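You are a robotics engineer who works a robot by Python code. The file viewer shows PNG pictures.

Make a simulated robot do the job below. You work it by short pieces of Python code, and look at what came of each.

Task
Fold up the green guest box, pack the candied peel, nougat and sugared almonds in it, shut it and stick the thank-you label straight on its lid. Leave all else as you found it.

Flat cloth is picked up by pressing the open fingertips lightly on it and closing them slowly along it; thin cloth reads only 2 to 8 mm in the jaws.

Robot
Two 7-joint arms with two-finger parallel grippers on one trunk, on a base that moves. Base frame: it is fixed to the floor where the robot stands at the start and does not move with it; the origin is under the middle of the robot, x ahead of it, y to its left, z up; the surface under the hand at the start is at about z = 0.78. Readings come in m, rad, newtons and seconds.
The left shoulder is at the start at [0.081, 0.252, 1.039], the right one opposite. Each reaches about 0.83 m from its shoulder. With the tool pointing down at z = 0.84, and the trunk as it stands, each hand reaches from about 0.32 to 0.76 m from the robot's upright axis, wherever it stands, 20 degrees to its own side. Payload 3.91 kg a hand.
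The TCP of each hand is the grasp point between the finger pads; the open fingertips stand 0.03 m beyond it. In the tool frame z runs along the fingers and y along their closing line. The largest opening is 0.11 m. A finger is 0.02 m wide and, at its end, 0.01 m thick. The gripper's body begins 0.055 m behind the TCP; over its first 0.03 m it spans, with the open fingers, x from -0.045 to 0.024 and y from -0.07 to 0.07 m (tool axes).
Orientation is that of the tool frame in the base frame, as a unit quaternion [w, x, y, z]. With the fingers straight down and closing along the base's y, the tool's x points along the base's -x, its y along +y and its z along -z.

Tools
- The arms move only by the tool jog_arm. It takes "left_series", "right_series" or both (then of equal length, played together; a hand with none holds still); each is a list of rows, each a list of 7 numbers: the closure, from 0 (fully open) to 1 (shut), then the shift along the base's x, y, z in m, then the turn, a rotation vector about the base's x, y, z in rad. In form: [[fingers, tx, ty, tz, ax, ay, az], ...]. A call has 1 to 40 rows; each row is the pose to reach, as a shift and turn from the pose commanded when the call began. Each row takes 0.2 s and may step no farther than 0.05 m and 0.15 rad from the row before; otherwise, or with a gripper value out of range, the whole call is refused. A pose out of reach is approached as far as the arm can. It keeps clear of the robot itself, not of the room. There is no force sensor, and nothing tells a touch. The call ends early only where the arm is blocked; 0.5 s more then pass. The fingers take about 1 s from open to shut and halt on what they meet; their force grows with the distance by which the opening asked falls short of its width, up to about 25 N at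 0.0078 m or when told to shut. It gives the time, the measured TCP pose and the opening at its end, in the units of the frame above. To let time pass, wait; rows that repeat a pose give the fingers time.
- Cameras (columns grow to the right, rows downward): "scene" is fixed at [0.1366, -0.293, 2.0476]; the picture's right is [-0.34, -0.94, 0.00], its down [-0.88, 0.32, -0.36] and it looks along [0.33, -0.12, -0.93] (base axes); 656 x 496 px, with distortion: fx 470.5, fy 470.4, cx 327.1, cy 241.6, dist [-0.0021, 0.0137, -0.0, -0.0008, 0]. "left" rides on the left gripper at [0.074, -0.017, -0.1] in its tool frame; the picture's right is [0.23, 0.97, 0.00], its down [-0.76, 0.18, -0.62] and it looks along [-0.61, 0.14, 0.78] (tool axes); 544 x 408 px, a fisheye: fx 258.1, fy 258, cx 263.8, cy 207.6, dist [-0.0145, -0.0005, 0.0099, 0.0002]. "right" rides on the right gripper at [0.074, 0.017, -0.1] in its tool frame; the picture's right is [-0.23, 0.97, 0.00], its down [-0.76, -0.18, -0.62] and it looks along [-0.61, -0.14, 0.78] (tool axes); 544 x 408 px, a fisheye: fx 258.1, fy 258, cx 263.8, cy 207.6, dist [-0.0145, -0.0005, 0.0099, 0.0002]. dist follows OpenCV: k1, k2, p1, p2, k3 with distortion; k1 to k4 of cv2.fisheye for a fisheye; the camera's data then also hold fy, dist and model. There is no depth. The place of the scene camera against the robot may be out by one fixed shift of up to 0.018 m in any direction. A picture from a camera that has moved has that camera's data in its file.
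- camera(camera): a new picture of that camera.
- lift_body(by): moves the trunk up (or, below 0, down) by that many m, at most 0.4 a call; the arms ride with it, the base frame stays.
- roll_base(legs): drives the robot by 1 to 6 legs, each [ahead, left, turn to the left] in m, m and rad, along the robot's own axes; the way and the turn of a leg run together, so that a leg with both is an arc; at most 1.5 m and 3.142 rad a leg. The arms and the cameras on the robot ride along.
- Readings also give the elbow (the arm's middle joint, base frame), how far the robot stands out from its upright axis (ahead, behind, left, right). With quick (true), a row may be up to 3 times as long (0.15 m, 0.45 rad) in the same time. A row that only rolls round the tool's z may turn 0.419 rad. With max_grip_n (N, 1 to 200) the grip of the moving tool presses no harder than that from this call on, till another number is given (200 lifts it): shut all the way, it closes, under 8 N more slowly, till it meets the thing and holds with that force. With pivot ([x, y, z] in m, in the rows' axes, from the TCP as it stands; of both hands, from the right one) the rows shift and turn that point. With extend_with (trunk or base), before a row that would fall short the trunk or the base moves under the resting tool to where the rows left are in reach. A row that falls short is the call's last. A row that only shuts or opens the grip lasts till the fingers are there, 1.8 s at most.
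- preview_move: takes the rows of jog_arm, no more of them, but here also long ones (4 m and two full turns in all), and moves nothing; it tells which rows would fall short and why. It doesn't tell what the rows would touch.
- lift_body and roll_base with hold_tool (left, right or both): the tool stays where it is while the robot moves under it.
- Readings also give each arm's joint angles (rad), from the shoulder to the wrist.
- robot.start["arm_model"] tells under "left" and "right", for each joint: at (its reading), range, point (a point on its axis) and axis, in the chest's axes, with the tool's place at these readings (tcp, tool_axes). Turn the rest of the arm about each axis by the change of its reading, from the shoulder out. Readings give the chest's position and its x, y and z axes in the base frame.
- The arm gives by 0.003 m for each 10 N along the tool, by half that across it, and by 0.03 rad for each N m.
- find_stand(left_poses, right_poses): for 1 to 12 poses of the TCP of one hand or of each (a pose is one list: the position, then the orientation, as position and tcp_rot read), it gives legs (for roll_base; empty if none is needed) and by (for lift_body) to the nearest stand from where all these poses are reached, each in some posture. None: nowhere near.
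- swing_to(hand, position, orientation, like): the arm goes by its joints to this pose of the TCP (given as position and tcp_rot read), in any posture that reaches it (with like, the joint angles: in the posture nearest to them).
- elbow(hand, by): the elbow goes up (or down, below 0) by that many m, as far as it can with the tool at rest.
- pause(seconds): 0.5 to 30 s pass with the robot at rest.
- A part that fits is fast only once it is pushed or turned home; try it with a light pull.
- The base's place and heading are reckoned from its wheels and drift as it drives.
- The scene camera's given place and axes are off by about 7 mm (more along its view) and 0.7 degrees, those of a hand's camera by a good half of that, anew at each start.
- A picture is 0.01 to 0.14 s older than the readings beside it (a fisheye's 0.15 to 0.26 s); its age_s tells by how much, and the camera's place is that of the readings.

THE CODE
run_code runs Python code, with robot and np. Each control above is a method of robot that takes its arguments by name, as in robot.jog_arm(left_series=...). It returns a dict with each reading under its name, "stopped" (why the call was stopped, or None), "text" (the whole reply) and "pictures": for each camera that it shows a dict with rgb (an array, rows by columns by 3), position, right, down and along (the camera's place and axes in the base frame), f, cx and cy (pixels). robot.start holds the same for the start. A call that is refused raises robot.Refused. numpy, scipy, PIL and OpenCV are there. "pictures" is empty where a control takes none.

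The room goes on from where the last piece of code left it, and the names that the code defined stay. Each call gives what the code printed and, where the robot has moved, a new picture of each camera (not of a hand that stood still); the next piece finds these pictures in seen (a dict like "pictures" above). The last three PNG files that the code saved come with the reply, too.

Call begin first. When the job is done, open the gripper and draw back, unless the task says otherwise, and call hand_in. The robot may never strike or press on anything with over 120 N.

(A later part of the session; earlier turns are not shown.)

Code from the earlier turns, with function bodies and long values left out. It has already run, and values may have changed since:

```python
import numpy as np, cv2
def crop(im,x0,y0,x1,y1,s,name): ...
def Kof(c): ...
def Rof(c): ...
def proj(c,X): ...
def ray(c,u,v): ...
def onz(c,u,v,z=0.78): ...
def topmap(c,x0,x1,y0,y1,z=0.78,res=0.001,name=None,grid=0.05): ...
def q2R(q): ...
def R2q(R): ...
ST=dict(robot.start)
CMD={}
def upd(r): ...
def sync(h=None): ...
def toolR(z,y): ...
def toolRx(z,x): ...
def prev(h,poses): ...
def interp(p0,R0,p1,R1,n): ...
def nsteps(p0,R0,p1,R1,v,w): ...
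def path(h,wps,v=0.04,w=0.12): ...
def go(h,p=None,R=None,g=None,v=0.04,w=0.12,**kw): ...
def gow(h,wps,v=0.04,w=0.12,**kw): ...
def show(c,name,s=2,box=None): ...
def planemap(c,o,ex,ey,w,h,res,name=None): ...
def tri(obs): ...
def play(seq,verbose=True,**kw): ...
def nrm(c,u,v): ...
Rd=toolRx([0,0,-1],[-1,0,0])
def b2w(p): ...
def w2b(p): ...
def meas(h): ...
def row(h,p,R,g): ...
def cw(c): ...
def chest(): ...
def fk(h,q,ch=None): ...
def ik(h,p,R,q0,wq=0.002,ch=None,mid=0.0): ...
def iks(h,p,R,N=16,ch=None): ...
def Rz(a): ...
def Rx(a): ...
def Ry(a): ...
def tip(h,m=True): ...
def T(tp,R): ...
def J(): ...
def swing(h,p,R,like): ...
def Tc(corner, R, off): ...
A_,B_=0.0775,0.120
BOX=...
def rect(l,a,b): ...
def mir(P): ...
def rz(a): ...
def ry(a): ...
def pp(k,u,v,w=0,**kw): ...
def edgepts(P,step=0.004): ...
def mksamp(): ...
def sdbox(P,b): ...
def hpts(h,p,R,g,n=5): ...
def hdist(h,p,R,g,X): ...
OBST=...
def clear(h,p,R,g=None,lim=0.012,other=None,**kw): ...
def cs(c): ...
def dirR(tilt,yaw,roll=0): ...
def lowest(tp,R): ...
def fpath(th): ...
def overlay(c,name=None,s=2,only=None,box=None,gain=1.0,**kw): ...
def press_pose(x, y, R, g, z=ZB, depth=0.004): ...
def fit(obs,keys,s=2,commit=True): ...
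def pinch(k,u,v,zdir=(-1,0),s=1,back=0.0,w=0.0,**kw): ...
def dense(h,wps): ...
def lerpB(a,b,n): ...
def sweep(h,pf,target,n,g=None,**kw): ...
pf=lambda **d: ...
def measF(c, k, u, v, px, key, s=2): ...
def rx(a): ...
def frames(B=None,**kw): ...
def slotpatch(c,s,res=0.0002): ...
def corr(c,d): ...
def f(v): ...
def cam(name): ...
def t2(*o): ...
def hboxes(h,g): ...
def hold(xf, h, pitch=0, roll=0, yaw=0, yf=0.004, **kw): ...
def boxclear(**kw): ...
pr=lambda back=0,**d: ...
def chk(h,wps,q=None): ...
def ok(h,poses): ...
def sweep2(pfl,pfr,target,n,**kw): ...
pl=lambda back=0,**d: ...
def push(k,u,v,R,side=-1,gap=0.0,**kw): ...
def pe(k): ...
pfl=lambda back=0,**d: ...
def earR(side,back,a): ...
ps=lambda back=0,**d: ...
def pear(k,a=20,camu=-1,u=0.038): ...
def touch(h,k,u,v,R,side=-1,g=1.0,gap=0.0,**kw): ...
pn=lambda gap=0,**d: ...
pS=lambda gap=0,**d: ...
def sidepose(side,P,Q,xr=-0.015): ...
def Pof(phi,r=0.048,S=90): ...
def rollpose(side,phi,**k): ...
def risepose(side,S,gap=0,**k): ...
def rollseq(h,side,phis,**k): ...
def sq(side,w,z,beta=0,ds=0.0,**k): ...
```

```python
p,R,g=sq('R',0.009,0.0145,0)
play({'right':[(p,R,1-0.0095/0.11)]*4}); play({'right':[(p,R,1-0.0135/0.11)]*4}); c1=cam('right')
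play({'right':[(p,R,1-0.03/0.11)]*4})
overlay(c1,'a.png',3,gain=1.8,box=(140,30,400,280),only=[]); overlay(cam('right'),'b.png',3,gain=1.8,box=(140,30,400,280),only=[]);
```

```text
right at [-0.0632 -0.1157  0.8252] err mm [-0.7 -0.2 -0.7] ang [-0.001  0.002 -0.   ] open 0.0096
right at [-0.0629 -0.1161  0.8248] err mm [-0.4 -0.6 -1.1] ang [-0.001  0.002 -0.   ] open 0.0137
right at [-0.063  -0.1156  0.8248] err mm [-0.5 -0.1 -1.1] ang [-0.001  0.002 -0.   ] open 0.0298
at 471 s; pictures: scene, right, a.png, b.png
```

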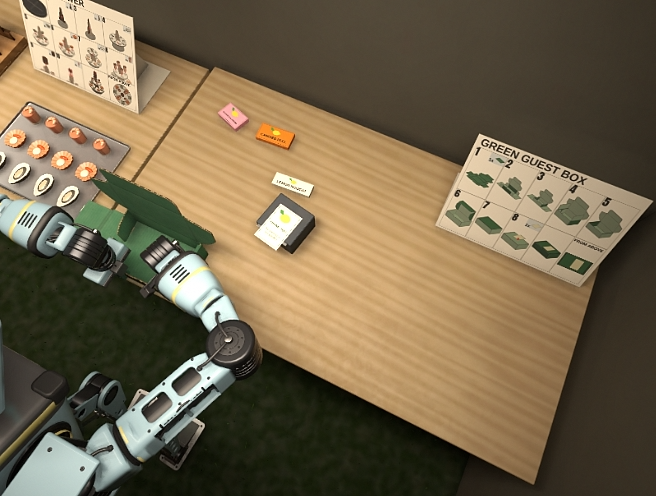

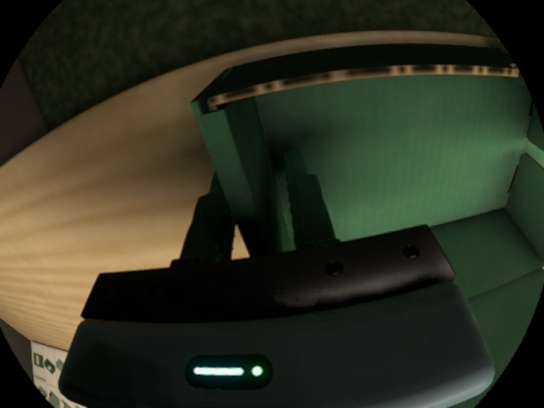

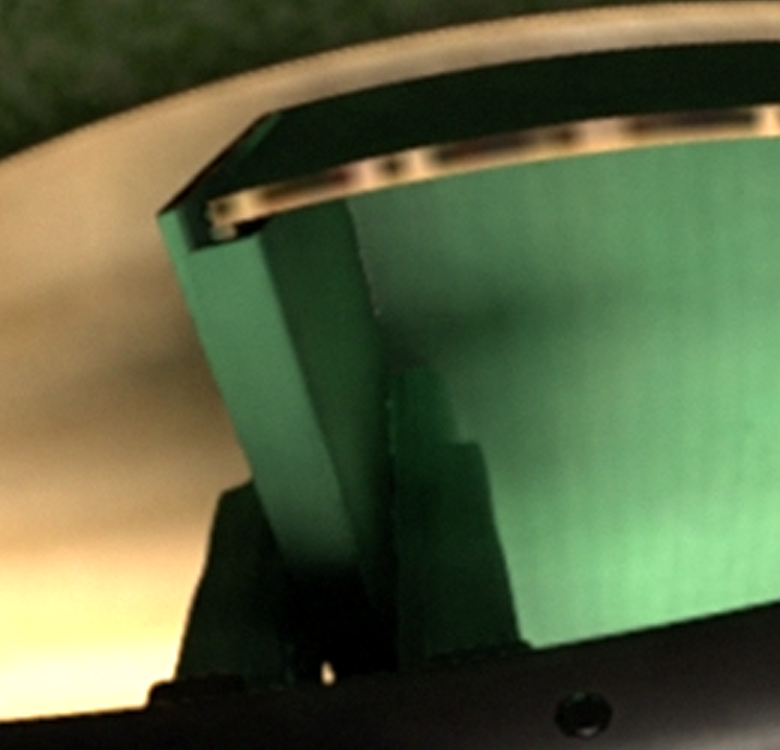

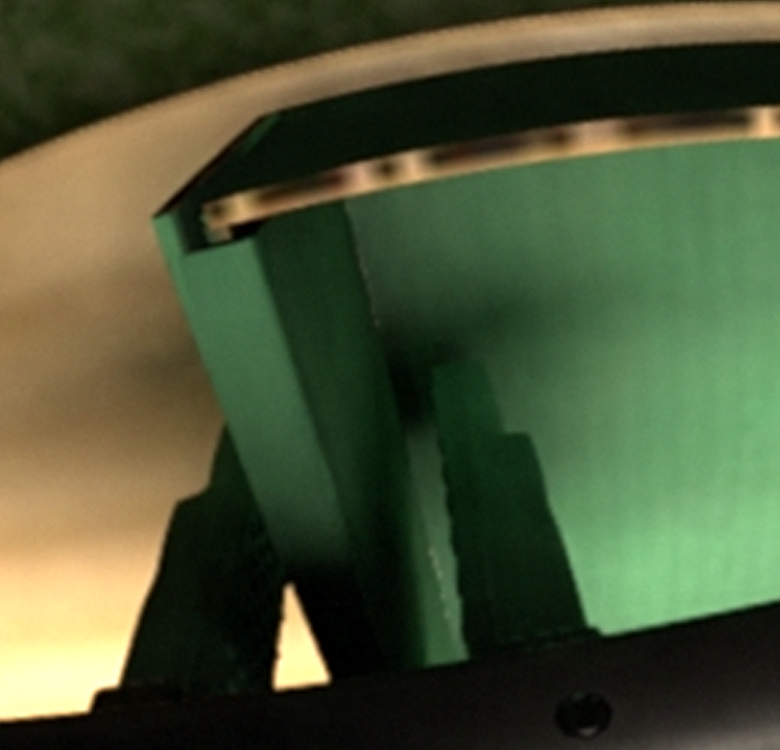

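```python
def presstop(h,side,xr=0.0,zs=(0.870,0.867,0.865,0.863,0.861,0.859)):
    sg=1 if side=='L' else -1; R=Rz(BOX['yaw'])*Rd
    c=pp('base',xr,sg*(B_-0.006),0); 
    go(h,T([c[0],c[1],0.885],R),R,1.0,v=0.02)
    for z in zs:
        go(h,T([c[0],c[1],z],R),v=0.005,verbose=False); print(z,round(tip(h)[2],4))
    go(h,T([c[0],c[1],0.89],R),v=0.02)
go('right',CMD['right'][0]+[0,0,0.09],v=0.02)
presstop('right','R',-0.005)
Rv=dirR(-12,-75)
wp=[(np.array([-0.08,-0.10,0.95]),dirR(0,-20))]
go('right',*wp[0],0.0); cR=cam('right'); overlay(cR,'a.png',2,gain=1.5,only=[]);
```

```text
right at [-0.0626 -0.1173  0.9164] err mm [-0.1 -1.8  0.5] ang [-0.001  0.002  0.002] open 0.0298
right at [-0.0519 -0.1135  0.9147] err mm [ 0.6 -1.5 -0.3] ang [-0.001  0.002 -0.   ] open 0.0001
0.87 0.8703
0.867 0.8672
0.865 0.8647
0.863 0.8632
0.861 0.8605
0.859 0.8603
right at [-0.0533 -0.1115  0.9184] err mm [-0.8  0.5 -1.6] ang [-0.001  0.002 -0.   ] open 0.0001
right at [-0.0791 -0.0998  0.9496] err mm [ 0.9  0.2 -0.4] ang [-0.001 -0.002  0.002] open 0.1096
at 478 s; pictures: scene, right, a.png
```

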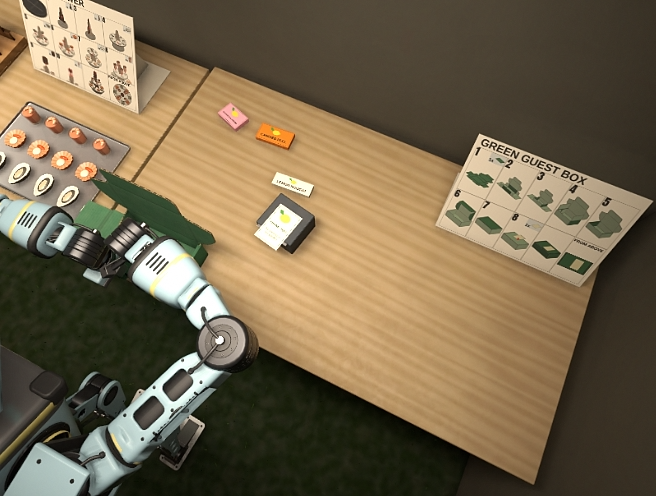

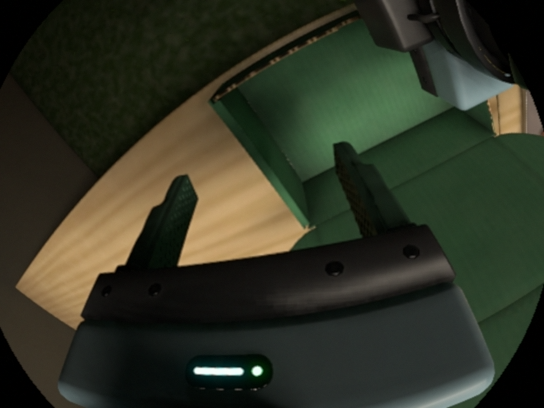

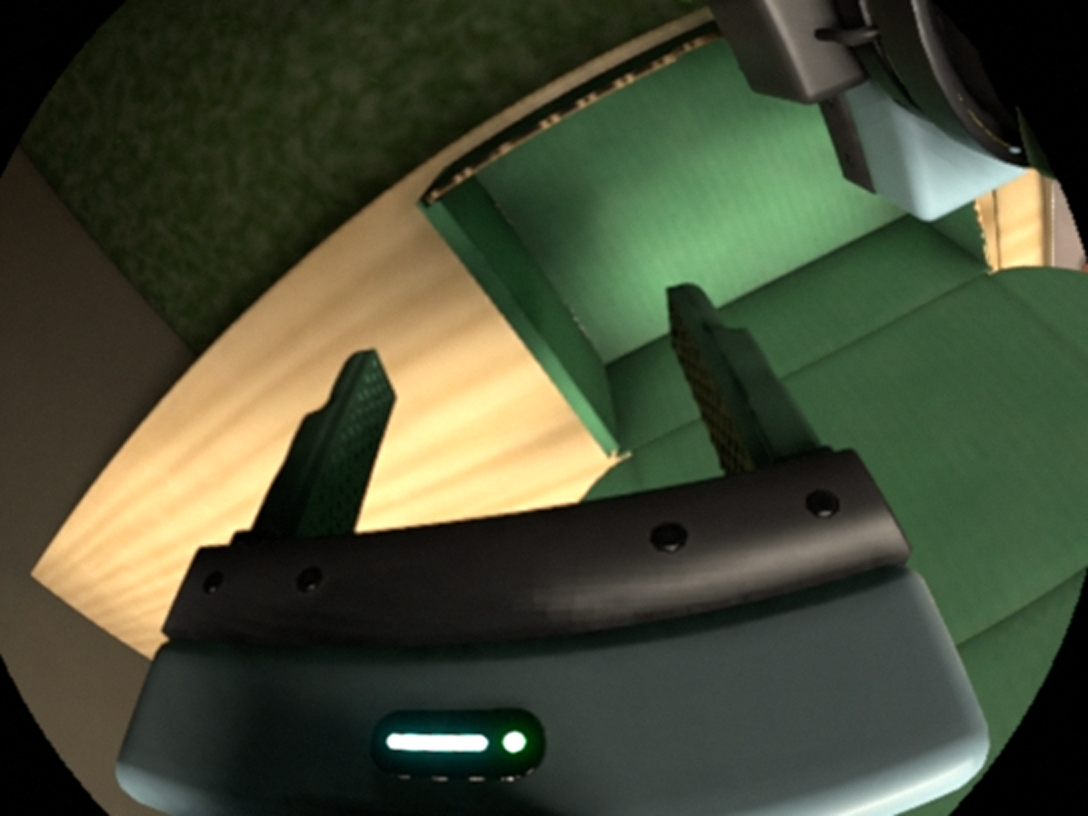

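```python
go('right',[-0.13,-0.25,0.98],dirR(0,40),0.7)
go('left',g=0.7); go('left',*pfl(0.08))
go('left',[-0.05,0.02,0.90],dirR(5,-90),0.0); cL=cam('left'); overlay(cL,'a.png',3,only=[],box=(120,40,420,280)); overlay(cL,'b.png',2);
```

```text
right at [-0.1307 -0.2485  0.9797] err mm [-0.7  1.5 -0.3] ang [ 0.001 -0.004  0.012] open 0.033
left at [-0.123   0.0411  0.8412] err mm [ 2.  -0.9 -0.2] ang [ 0.005  0.002 -0.003] open 0.0324
left at [-0.1226  0.0439  0.9231] err mm [2.4 1.9 1.7] ang [ 0.005  0.002 -0.003] open 0.0324
left at [-0.0478  0.0199  0.9002] err mm [ 2.2 -0.1  0.2] ang [ 0.006  0.    -0.004] open 0.1098
at 483 s; pictures: scene, right, left, a.png, b.png
```

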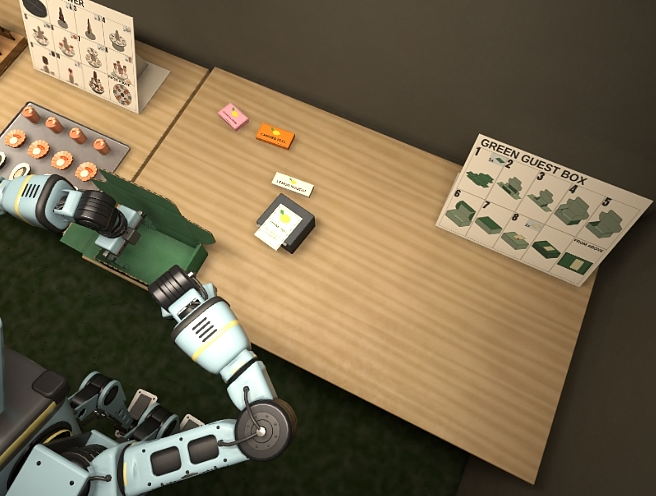

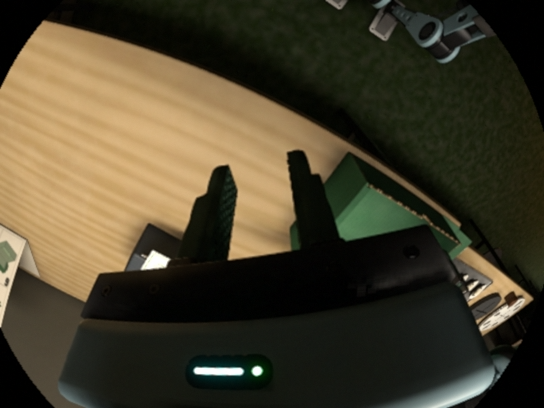

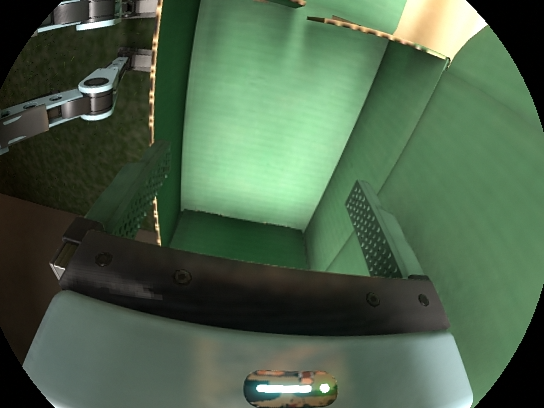

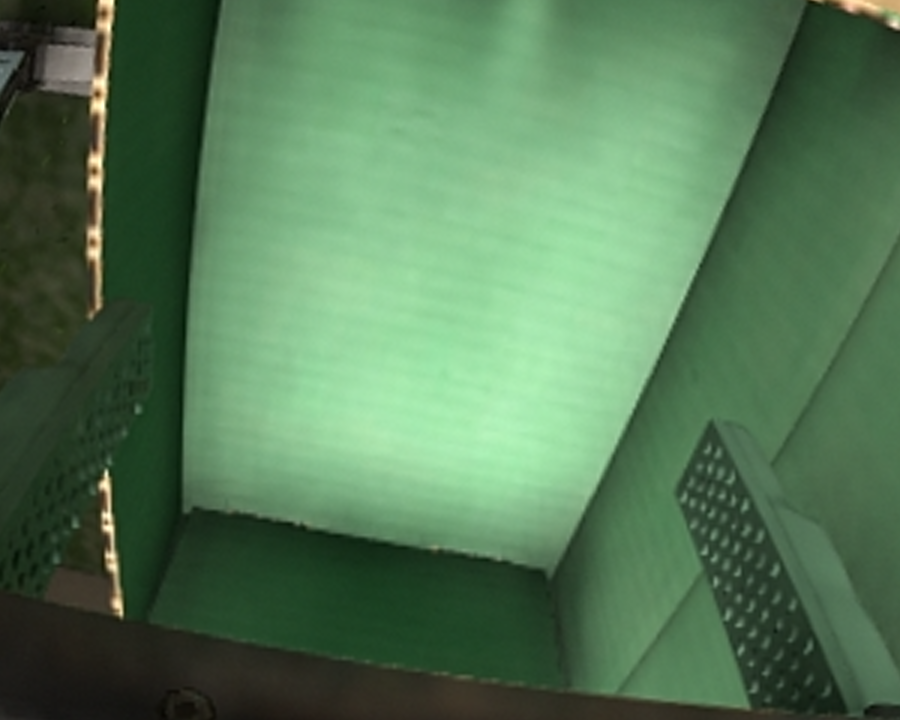

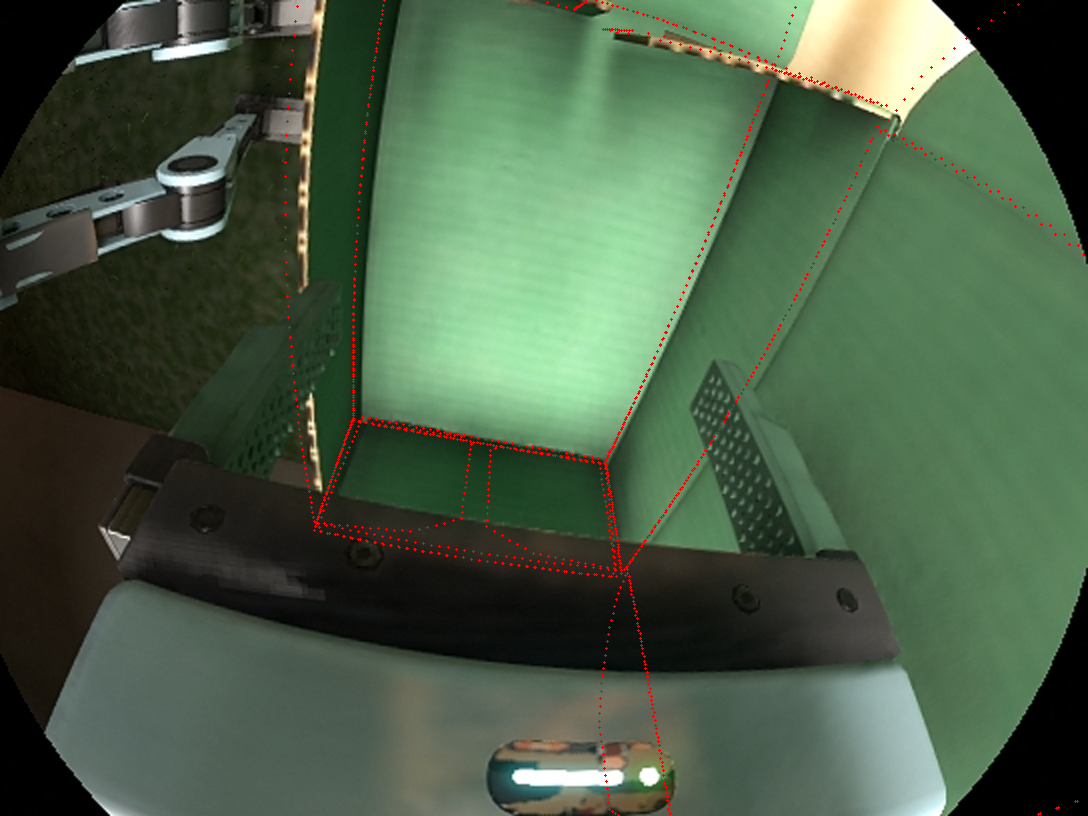

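```python
BOX.update(x=BOX['x']+0.002,y=BOX['y']-0.0005,KR=90,FR=90)
go('left',[-0.12,0.12,0.96],dirR(0,-70),1.0); go('left',[-0.15,0.22,0.94],dirR(10,-35),1.0)
pr=lambda back=0,**d: pinch('F',0.030,0.04,s=-1,back=back,**d)
gow('right',[(*pr(0.09),0.7)]); overlay(cam('right'),'a.png',2,gain=1.4); go('right',*pr(),v=0.02); go('right',g=1.0)
sweep('right',pr,hold(-0.169,0,0,0,0,yf=0.0),5)
Rp=dirR(72,-35)
pS=lambda gap=0,**d: touch('left','SL',0.062,0.060,Rp,gap=gap,**d)
p0,R0=pS(0.006)
wp=[(T([-0.197,0.22,0.81],dirR(15,-35)),dirR(15,-35)),(T([-0.197,0.20,0.755],dirR(40,-35)),dirR(40,-35)),(p0+[-0.035,0,-0.004],Rp),(p0,Rp)]
print(p0,[x for x in [clear('left',p,R) for p,R,g in path('left',wp,0.01)] if x]); print(ok('left',wp+[pS(SL=S) for S in (30,60,90)]))
```

```text
left at [-0.1181  0.1202  0.9596] err mm [ 1.9  0.2 -0.4] ang [ 0.006 -0.001  0.003] open 0.0
left at [-0.1486  0.2209  0.9405] err mm [1.4 0.9 0.5] ang [-0.001  0.008 -0.006] open 0.0
right at [-0.1229 -0.0402  0.9321] err mm [ 0.1 -1.7  0.7] ang [-0.001 -0.002  0.002] open 0.033
right at [-0.1244 -0.0382  0.8401] err mm [-1.4  0.3 -1.3] ang [ 0.002 -0.001 -0.   ] open 0.033
right at [-0.1242 -0.0387  0.8402] err mm [-1.2 -0.2 -1.2] ang [ 0.002 -0.001  0.008] open 0.0026
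right at [-0.1695 -0.0408  0.8407] err mm [-0.5 -0.8 -0.7] ang [ 0.002 -0.001  0.008] open 0.0026
[-0.1749  0.1984  0.7635] [{'SL': (9.9, 'root+'), 'RL': (9.5, 'root+'), 'IL': (9.5, 'root+')}, {'SL': (5.9, 'root+'), 'RL': (5.4, 'root+'), 'IL': (5.0, 'root+'), 'table': 10.2}]
True
at 492 s; pictures: scene, right, left, a.png
```

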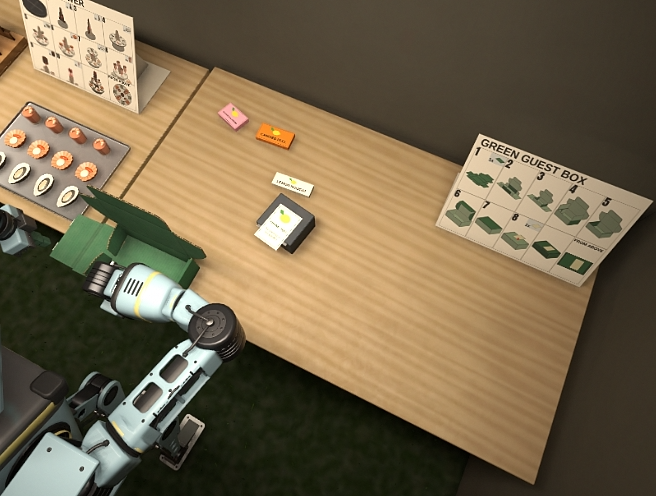

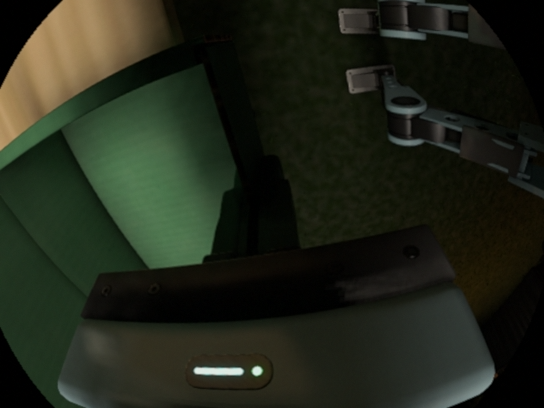

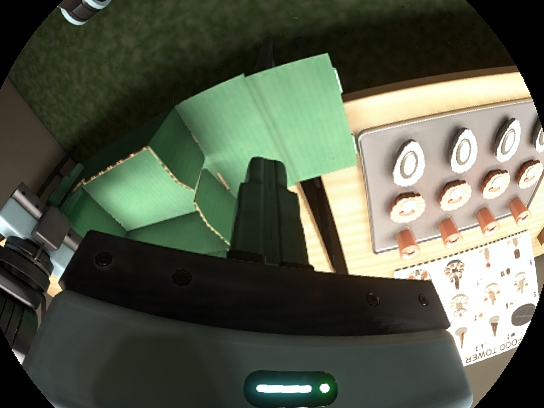

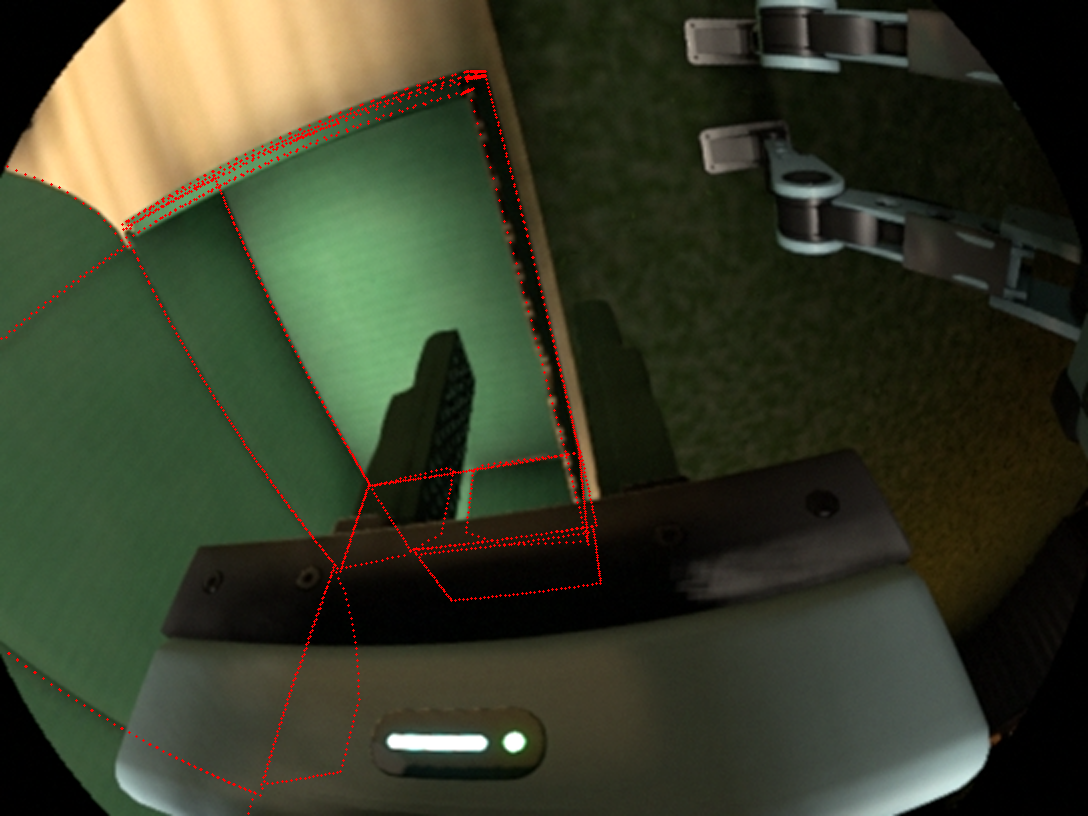

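```python
overlay(cam('left'),'b.png',2)
gow('left',wp,v=0.03); go('left',*pS(),v=0.01)
sweep('left',pS,dict(SL=62),11)
overlay(cam('left'),'a.png',2); overlay(cam('scene'),'c.png',5,box=(30,160,240,330));
```

```text
left at [-0.1746  0.1995  0.7638] err mm [0.3 1.2 0.3] ang [ 0.005  0.001 -0.001] open 0.0
left at [-0.1729  0.1987  0.7692] err mm [ 2.   0.4 -0.3] ang [0.004 0.001 0.001] open 0.0
left at [-0.1727  0.1786  0.8391] err mm [2.2 1.2 0. ] ang [0.007 0.001 0.   ] open 0.0
at 499 s; pictures: scene, left, b.png, a.png, c.png
```

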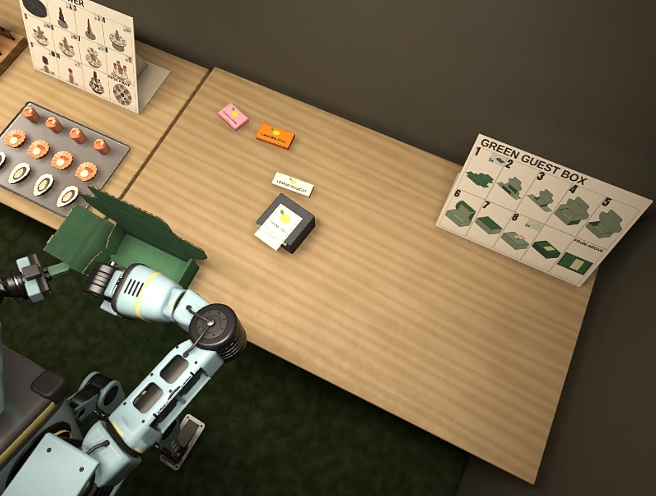

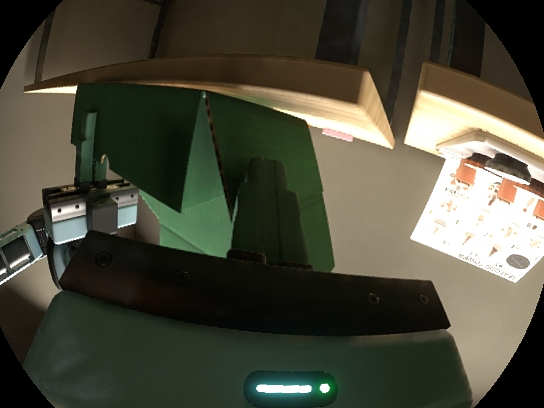

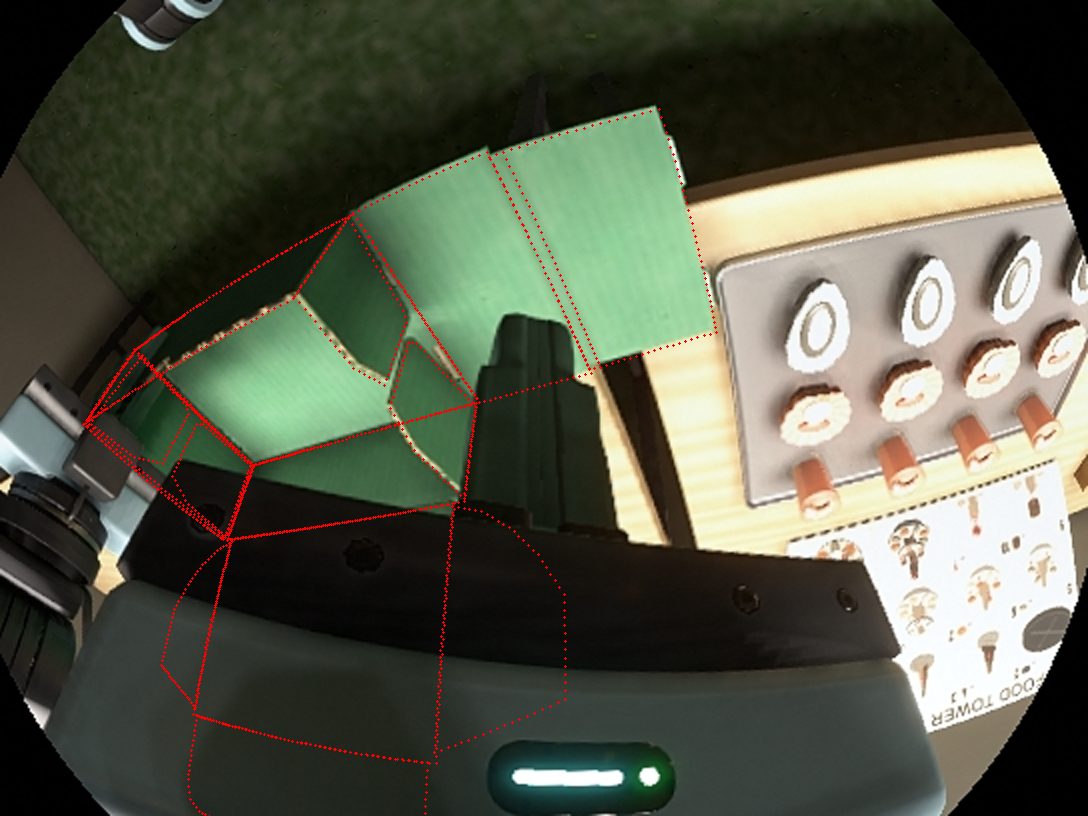

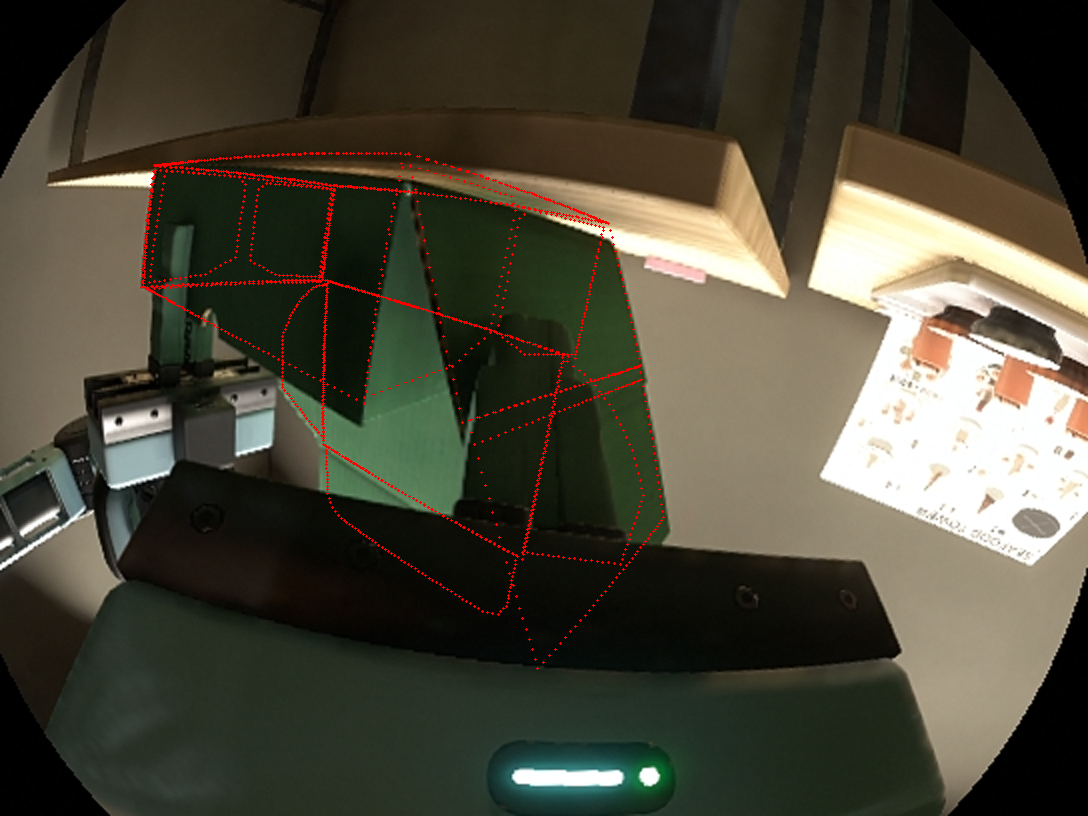

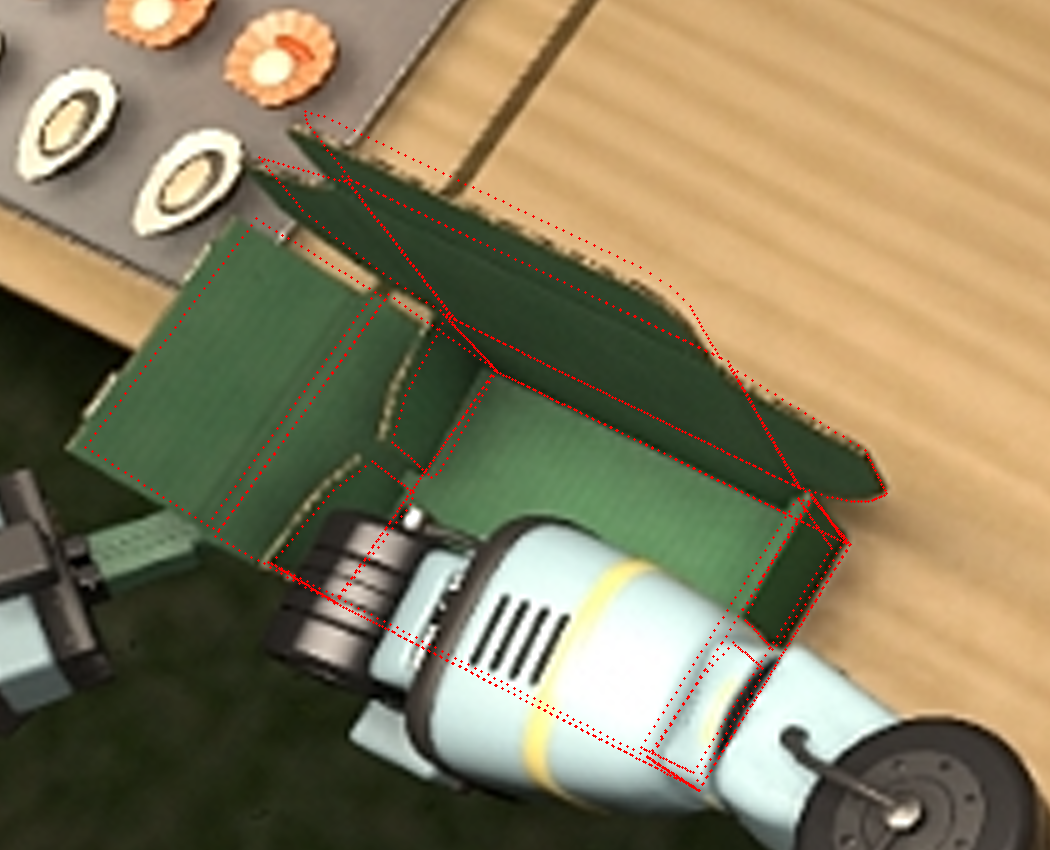

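```python
sweep('left',pS,dict(SL=90),7); c1=cam('left')
sweep('left',pS,dict(SL=52),7); go('left',*pS(0.018),v=0.01)
p0,R0=CMD['left']
wp=[(p0+[-0.01,0.09,-0.0],dirR(60,-35)),(np.array([-0.2,0.33,0.87]),dirR(25,-20)),(np.array([-0.15,0.31,0.96]),dirR(0,0))]
print([x for x in [clear('left',p,R) for p,R,g in path('left',wp,0.02)] if x]); assert ok('left',wp)
gow('left',wp,v=0.03)
sweep('right',pr,hold(-0.125,0,0,0,0,yf=-0.02),6)
go('right',g=0.85); go('right',g=1.0)
go('left',[-0.12,0.26,0.99],dirR(0,-20),0.0)
overlay(c1,'a.png',2,**hold(-0.169,0,0,0,0,yf=0.0,SL=90)); cL=cam('left'); overlay(cL,'b.png',2); overlay(cam('scene'),'c.png',5,box=(30,140,260,330));
```

```text
left at [-0.173   0.1479  0.8521] err mm [ 1.8  0.9 -0.6] ang [ 0.007  0.002 -0.   ] open 0.0
left at [-0.1738  0.1865  0.8301] err mm [ 1.1  0.6 -0.5] ang [ 0.005  0.001 -0.002] open 0.0
left at [-0.1732  0.2013  0.8196] err mm [1.7 1.2 0.1] ang [0.004 0.001 0.001] open 0.0
[]
left at [-0.1494  0.3094  0.9602] err mm [ 0.6 -0.6  0.2] ang [-0.002  0.006  0.002] open 0.0
right at [-0.1258 -0.0599  0.8422] err mm [-0.8  0.1  0.8] ang [-0.005 -0.002  0.004] open 0.0026
right at [-0.1256 -0.0601  0.8422] err mm [-0.6 -0.1  0.8] ang [0.004 0.    0.002] open 0.0165
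right at [-0.1257 -0.06    0.8423] err mm [-0.7  0.   0.9] ang [0.004 0.    0.002] open 0.0025
left at [-0.119   0.2599  0.9909] err mm [ 1.  -0.1  0.9] ang [ 0.003  0.005 -0.002] open 0.1101
at 510 s; pictures: scene, right, left, a.png, b.png, c.png
```

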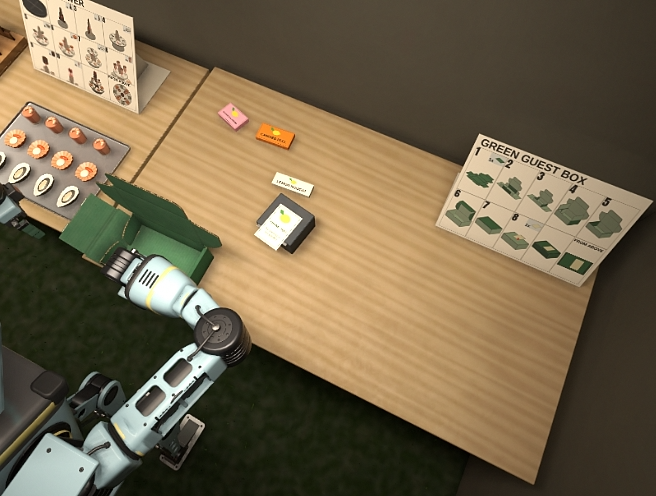

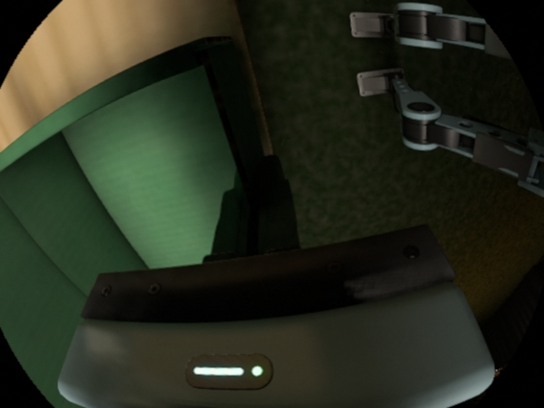

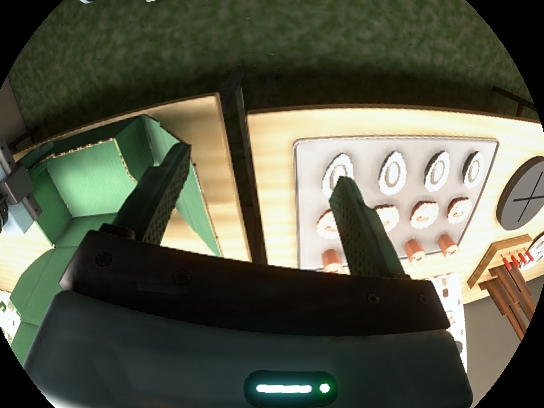

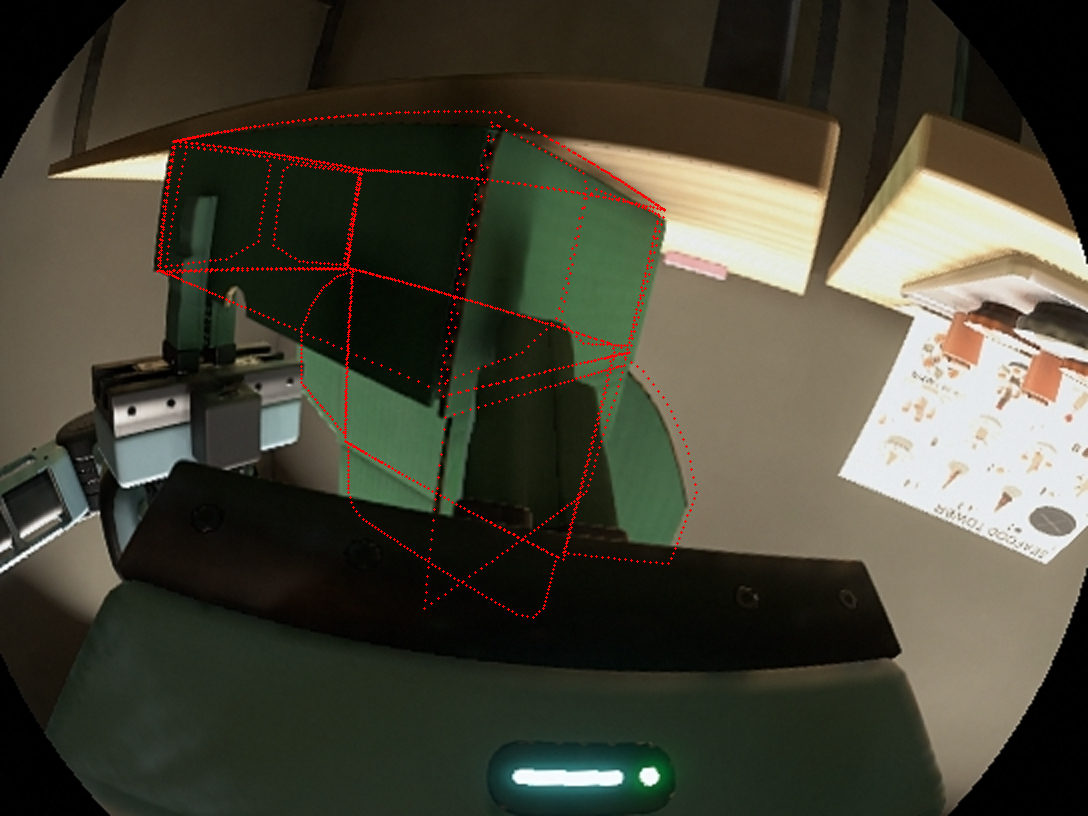

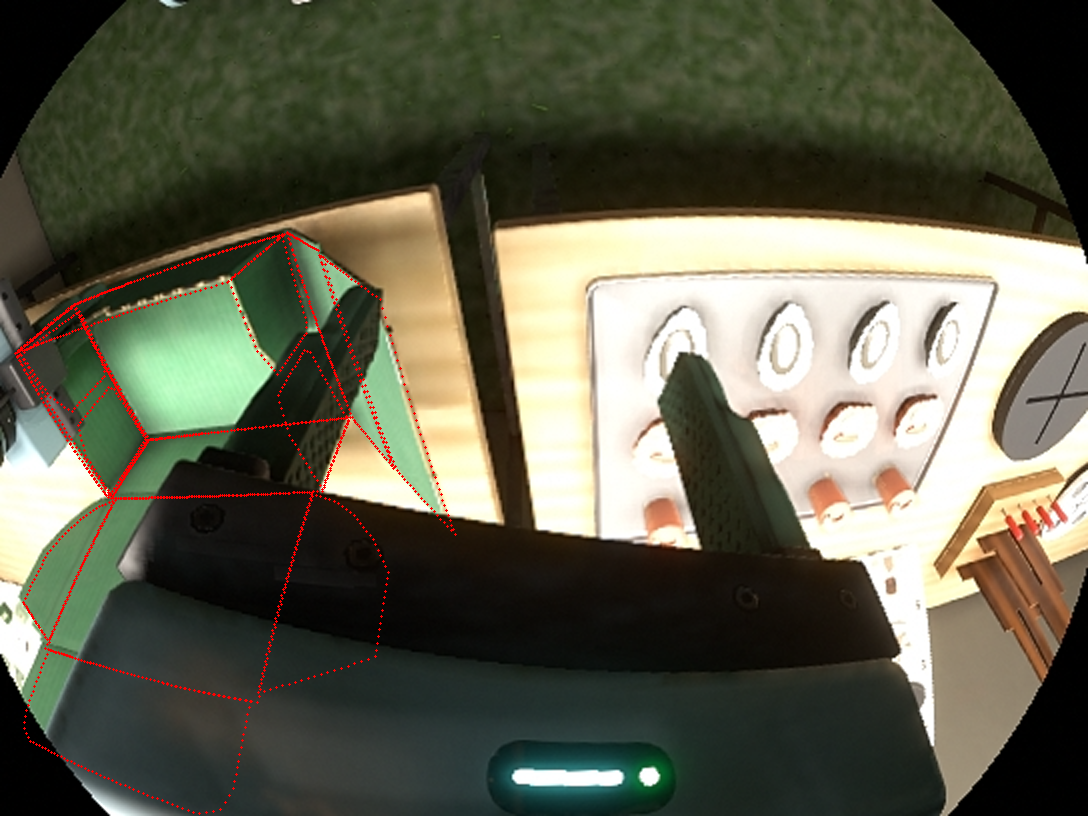

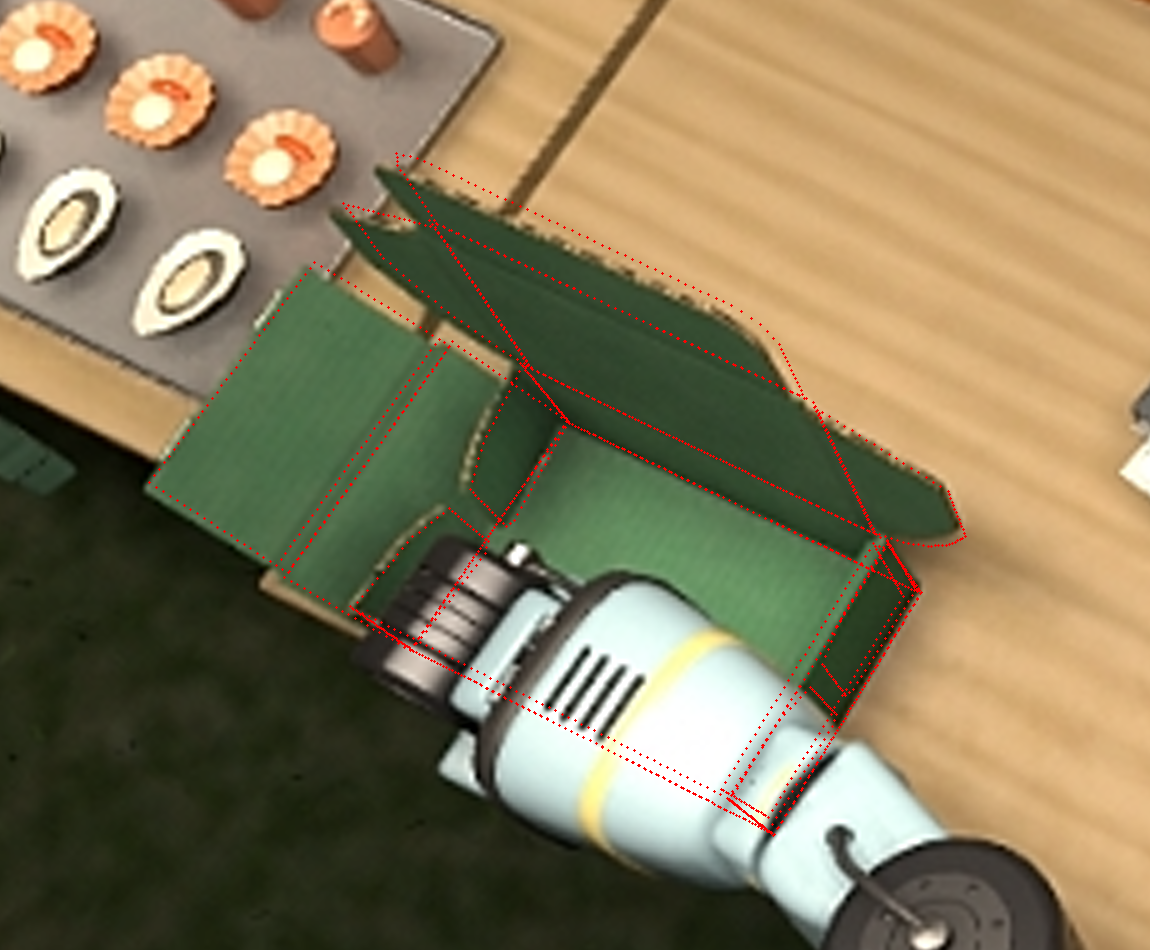

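```python
print(BOX)
print(meas('left'), meas('right'))
c=cam('scene'); overlay(c,'s.png',s=2)
```

```text
{'x': np.float64(-0.0475), 'y': np.float64(-0.02), 'yaw': 0, 'z': np.float64(0.7814), 'F': 90, 'K': 88, 'FL': 93, 'FR': 90, 'KL': 97, 'KR': 90, 'SL': 52, 'SR': 90, 'RL': 0, 'RR': 90, 'IL': 0, 'IR': 90, 'lid': -3, 'DL': 0, 'DR': 0, 'tuck': 0, 'pitch': 0, 'roll': 0}
(array([-0.119 ,  0.2599,  0.9909]), Rotation.from_matrix(array([[-0.9389,  0.3442, -0.0048],
                            [ 0.3442,  0.9389,  0.003 ],
                            [ 0.0055,  0.0012, -1.    ]]))) (array([-0.1256, -0.0599,  0.8423]), Rotation.from_matrix(array([[ 0.0016, -1.    , -0.0004],
                            [-1.    , -0.0016,  0.0045],
                            [-0.0045,  0.0004, -1.    ]])))
at 510 s; pictures: s.png
```

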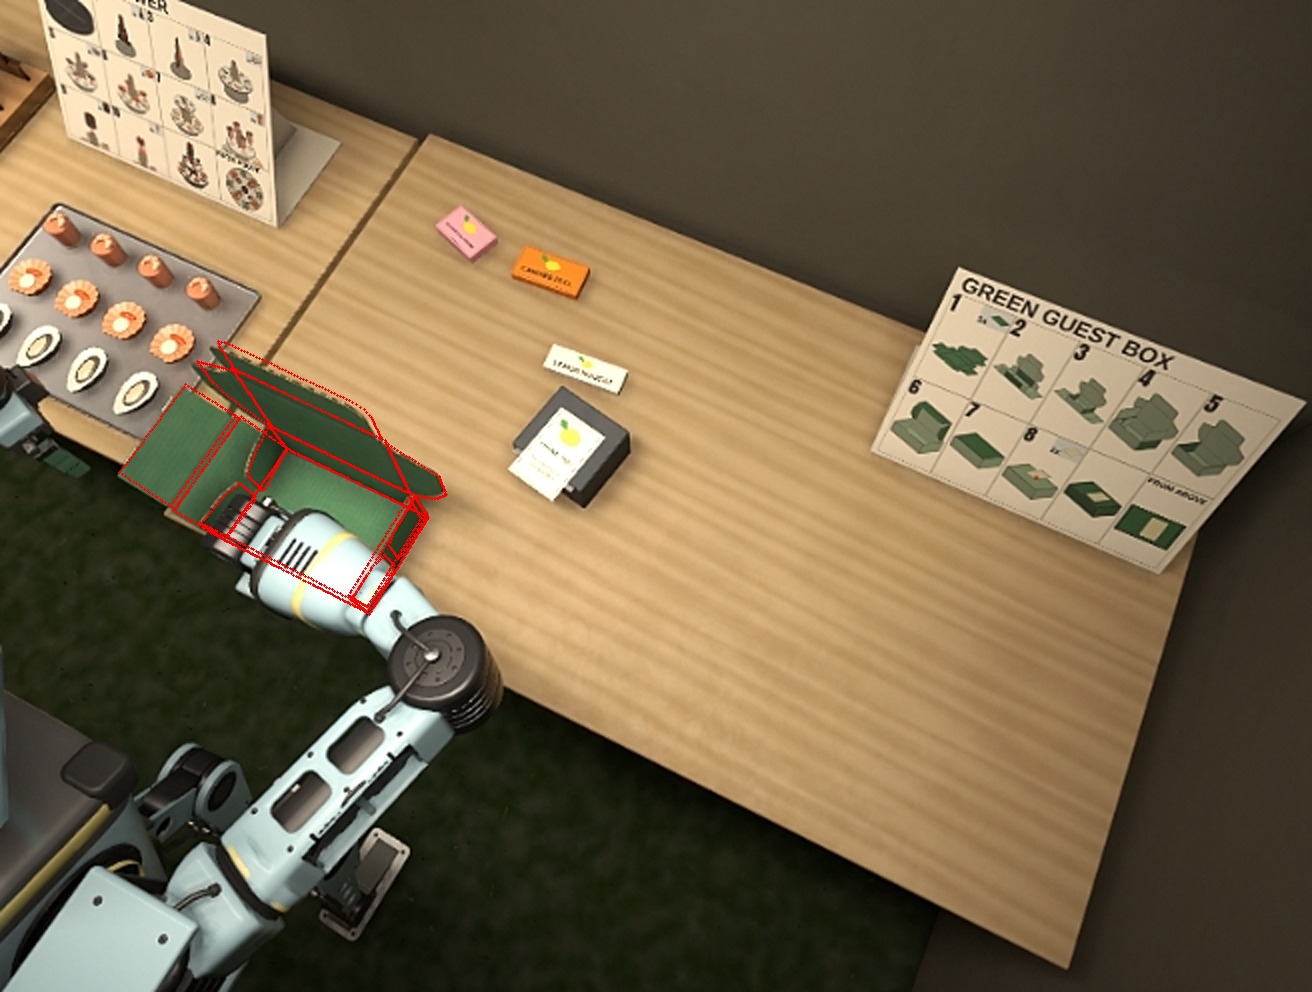

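```python
print(OBST)
p,R,g=risepose('L',52,0.02); print(p,R.as_matrix(),g)
```

```text
{'table': array([[-0.133,  0.62 ],
       [-1.2  ,  0.205],
       [ 0.75 ,  0.78 ]]), 'disp': array([[ 0.105,  0.28 ],
       [-0.355, -0.21 ],
       [ 0.78 ,  0.857]]), 'tray': array([[-0.06,  0.24],
       [ 0.29,  0.7 ],
       [ 0.74,  0.8 ]])}
[-0.0625  0.24    0.8615] [[-1.      0.      0.    ]
 [-0.      0.2119 -0.9773]
 [ 0.     -0.9773 -0.2119]] 0.40000000000000024
at 510 s; pictures: none, as the robot has not moved
```

```python
p,R,g=risepose('L',52,0.02)
pre=(p+np.array([0,0.02,0.03]),R,g)
print(clear('left',*pre,lim=0.04), clear('left',p,R,g,lim=0.04))
poses=[pre,(p,R,g)]+[risepose('L',S) for S in (50,60,70,80,90)]+[rollpose('L',ph) for ph in (15,35,55,75,95,115,135,155)]
for S in (50,60,70,80,90): print(S,clear('left',*risepose('L',S),lim=0.03,SL=S))
for ph in (15,35,55,75,95,115,135,155): print(ph,clear('left',*rollpose('L',ph),lim=0.012,SL=90,RL=ph/2,IL=ph/2))
print(ok('left',poses))
print(ST['left_joint angles'], ST.keys())
```

```text
{'IL': (22.5, 'tip-')} {'IL': (7.7, 'tip-'), 'table': 36.2, 'tray': 17.4}
50 {'IL': (-5.2, 'tip-'), 'table': 29.6, 'tray': 14.0}
60 {'IL': (-5.8, 'tip-')}
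70 {'SL': (28.7, 'tip+'), 'RL': (28.7, 'tip+'), 'IL': (-5.3, 'tip-')}
80 {'SL': (15.1, 'tip+'), 'RL': (16.4, 'tip+'), 'IL': (-6.0, 'tip-')}
90 {'FL': (6.2, 'tip+'), 'KL': (18.2, 'tip+'), 'SL': (1.0, 'tip+'), 'RL': (9.8, 'tip+'), 'IL': (-4.6, 'tip-')}
15 {'FL': (6.2, 'tip+'), 'SL': (1.0, 'tip+'), 'RL': (9.8, 'tip+'), 'IL': (0.2, 'tip-')}
35 {'FL': (6.2, 'tip+'), 'SL': (0.8, 'tip+'), 'RL': (10.1, 'tip+'), 'IL': (0.2, 'tip-')}
55 {'FL': (6.2, 'tip+'), 'SL': (1.3, 'tip+'), 'RL': (11.0, 'tip+'), 'IL': (0.2, 'tip-')}
75 {'FL': (6.0, 'tip+'), 'SL': (1.0, 'tip+'), 'IL': (0.2, 'tip-')}
95 {'FL': (6.2, 'tip+'), 'SL': (1.4, 'tip+'), 'IL': (0.2, 'tip-')}
115 {'FL': (6.1, 'tip+'), 'SL': (0.8, 'tip+'), 'IL': (0.2, 'tip-')}
135 {'FL': (6.2, 'tip+'), 'SL': (0.8, 'tip+'), 'RL': (9.1, 'root+'), 'IL': (0.2, 'tip-')}
155 {'FL': (6.1, 'tip+'), 'SL': (0.8, 'tip+'), 'RL': (4.5, 'root+'), 'IL': (0.2, 'tip-')}
True
[1.684, 0.997, -0.997, 2.114, 1.55, -1.904, 0.719] dict_keys(['stopped', 'text', 't', 'left_position', 'left_tcp_rot', 'left_opening', 'left_joint angles', 'left_elbow', 'right_position', 'right_tcp_rot', 'right_opening', 'right_joint angles', 'right_elbow', 'trunk travel left (down, up)', 'robot x, y, heading', 'stands out', 'chest position', 'chest axes', 'pictures', 'arm_model', "right joints allow a turn about the tool's z of", 'right hand out of reach, approached as far as the arm can', 'taken', "left joints allow a turn about the tool's z of", 'left hand out of reach, approached as far as the arm can'])
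at 510 s; pictures: scene
```

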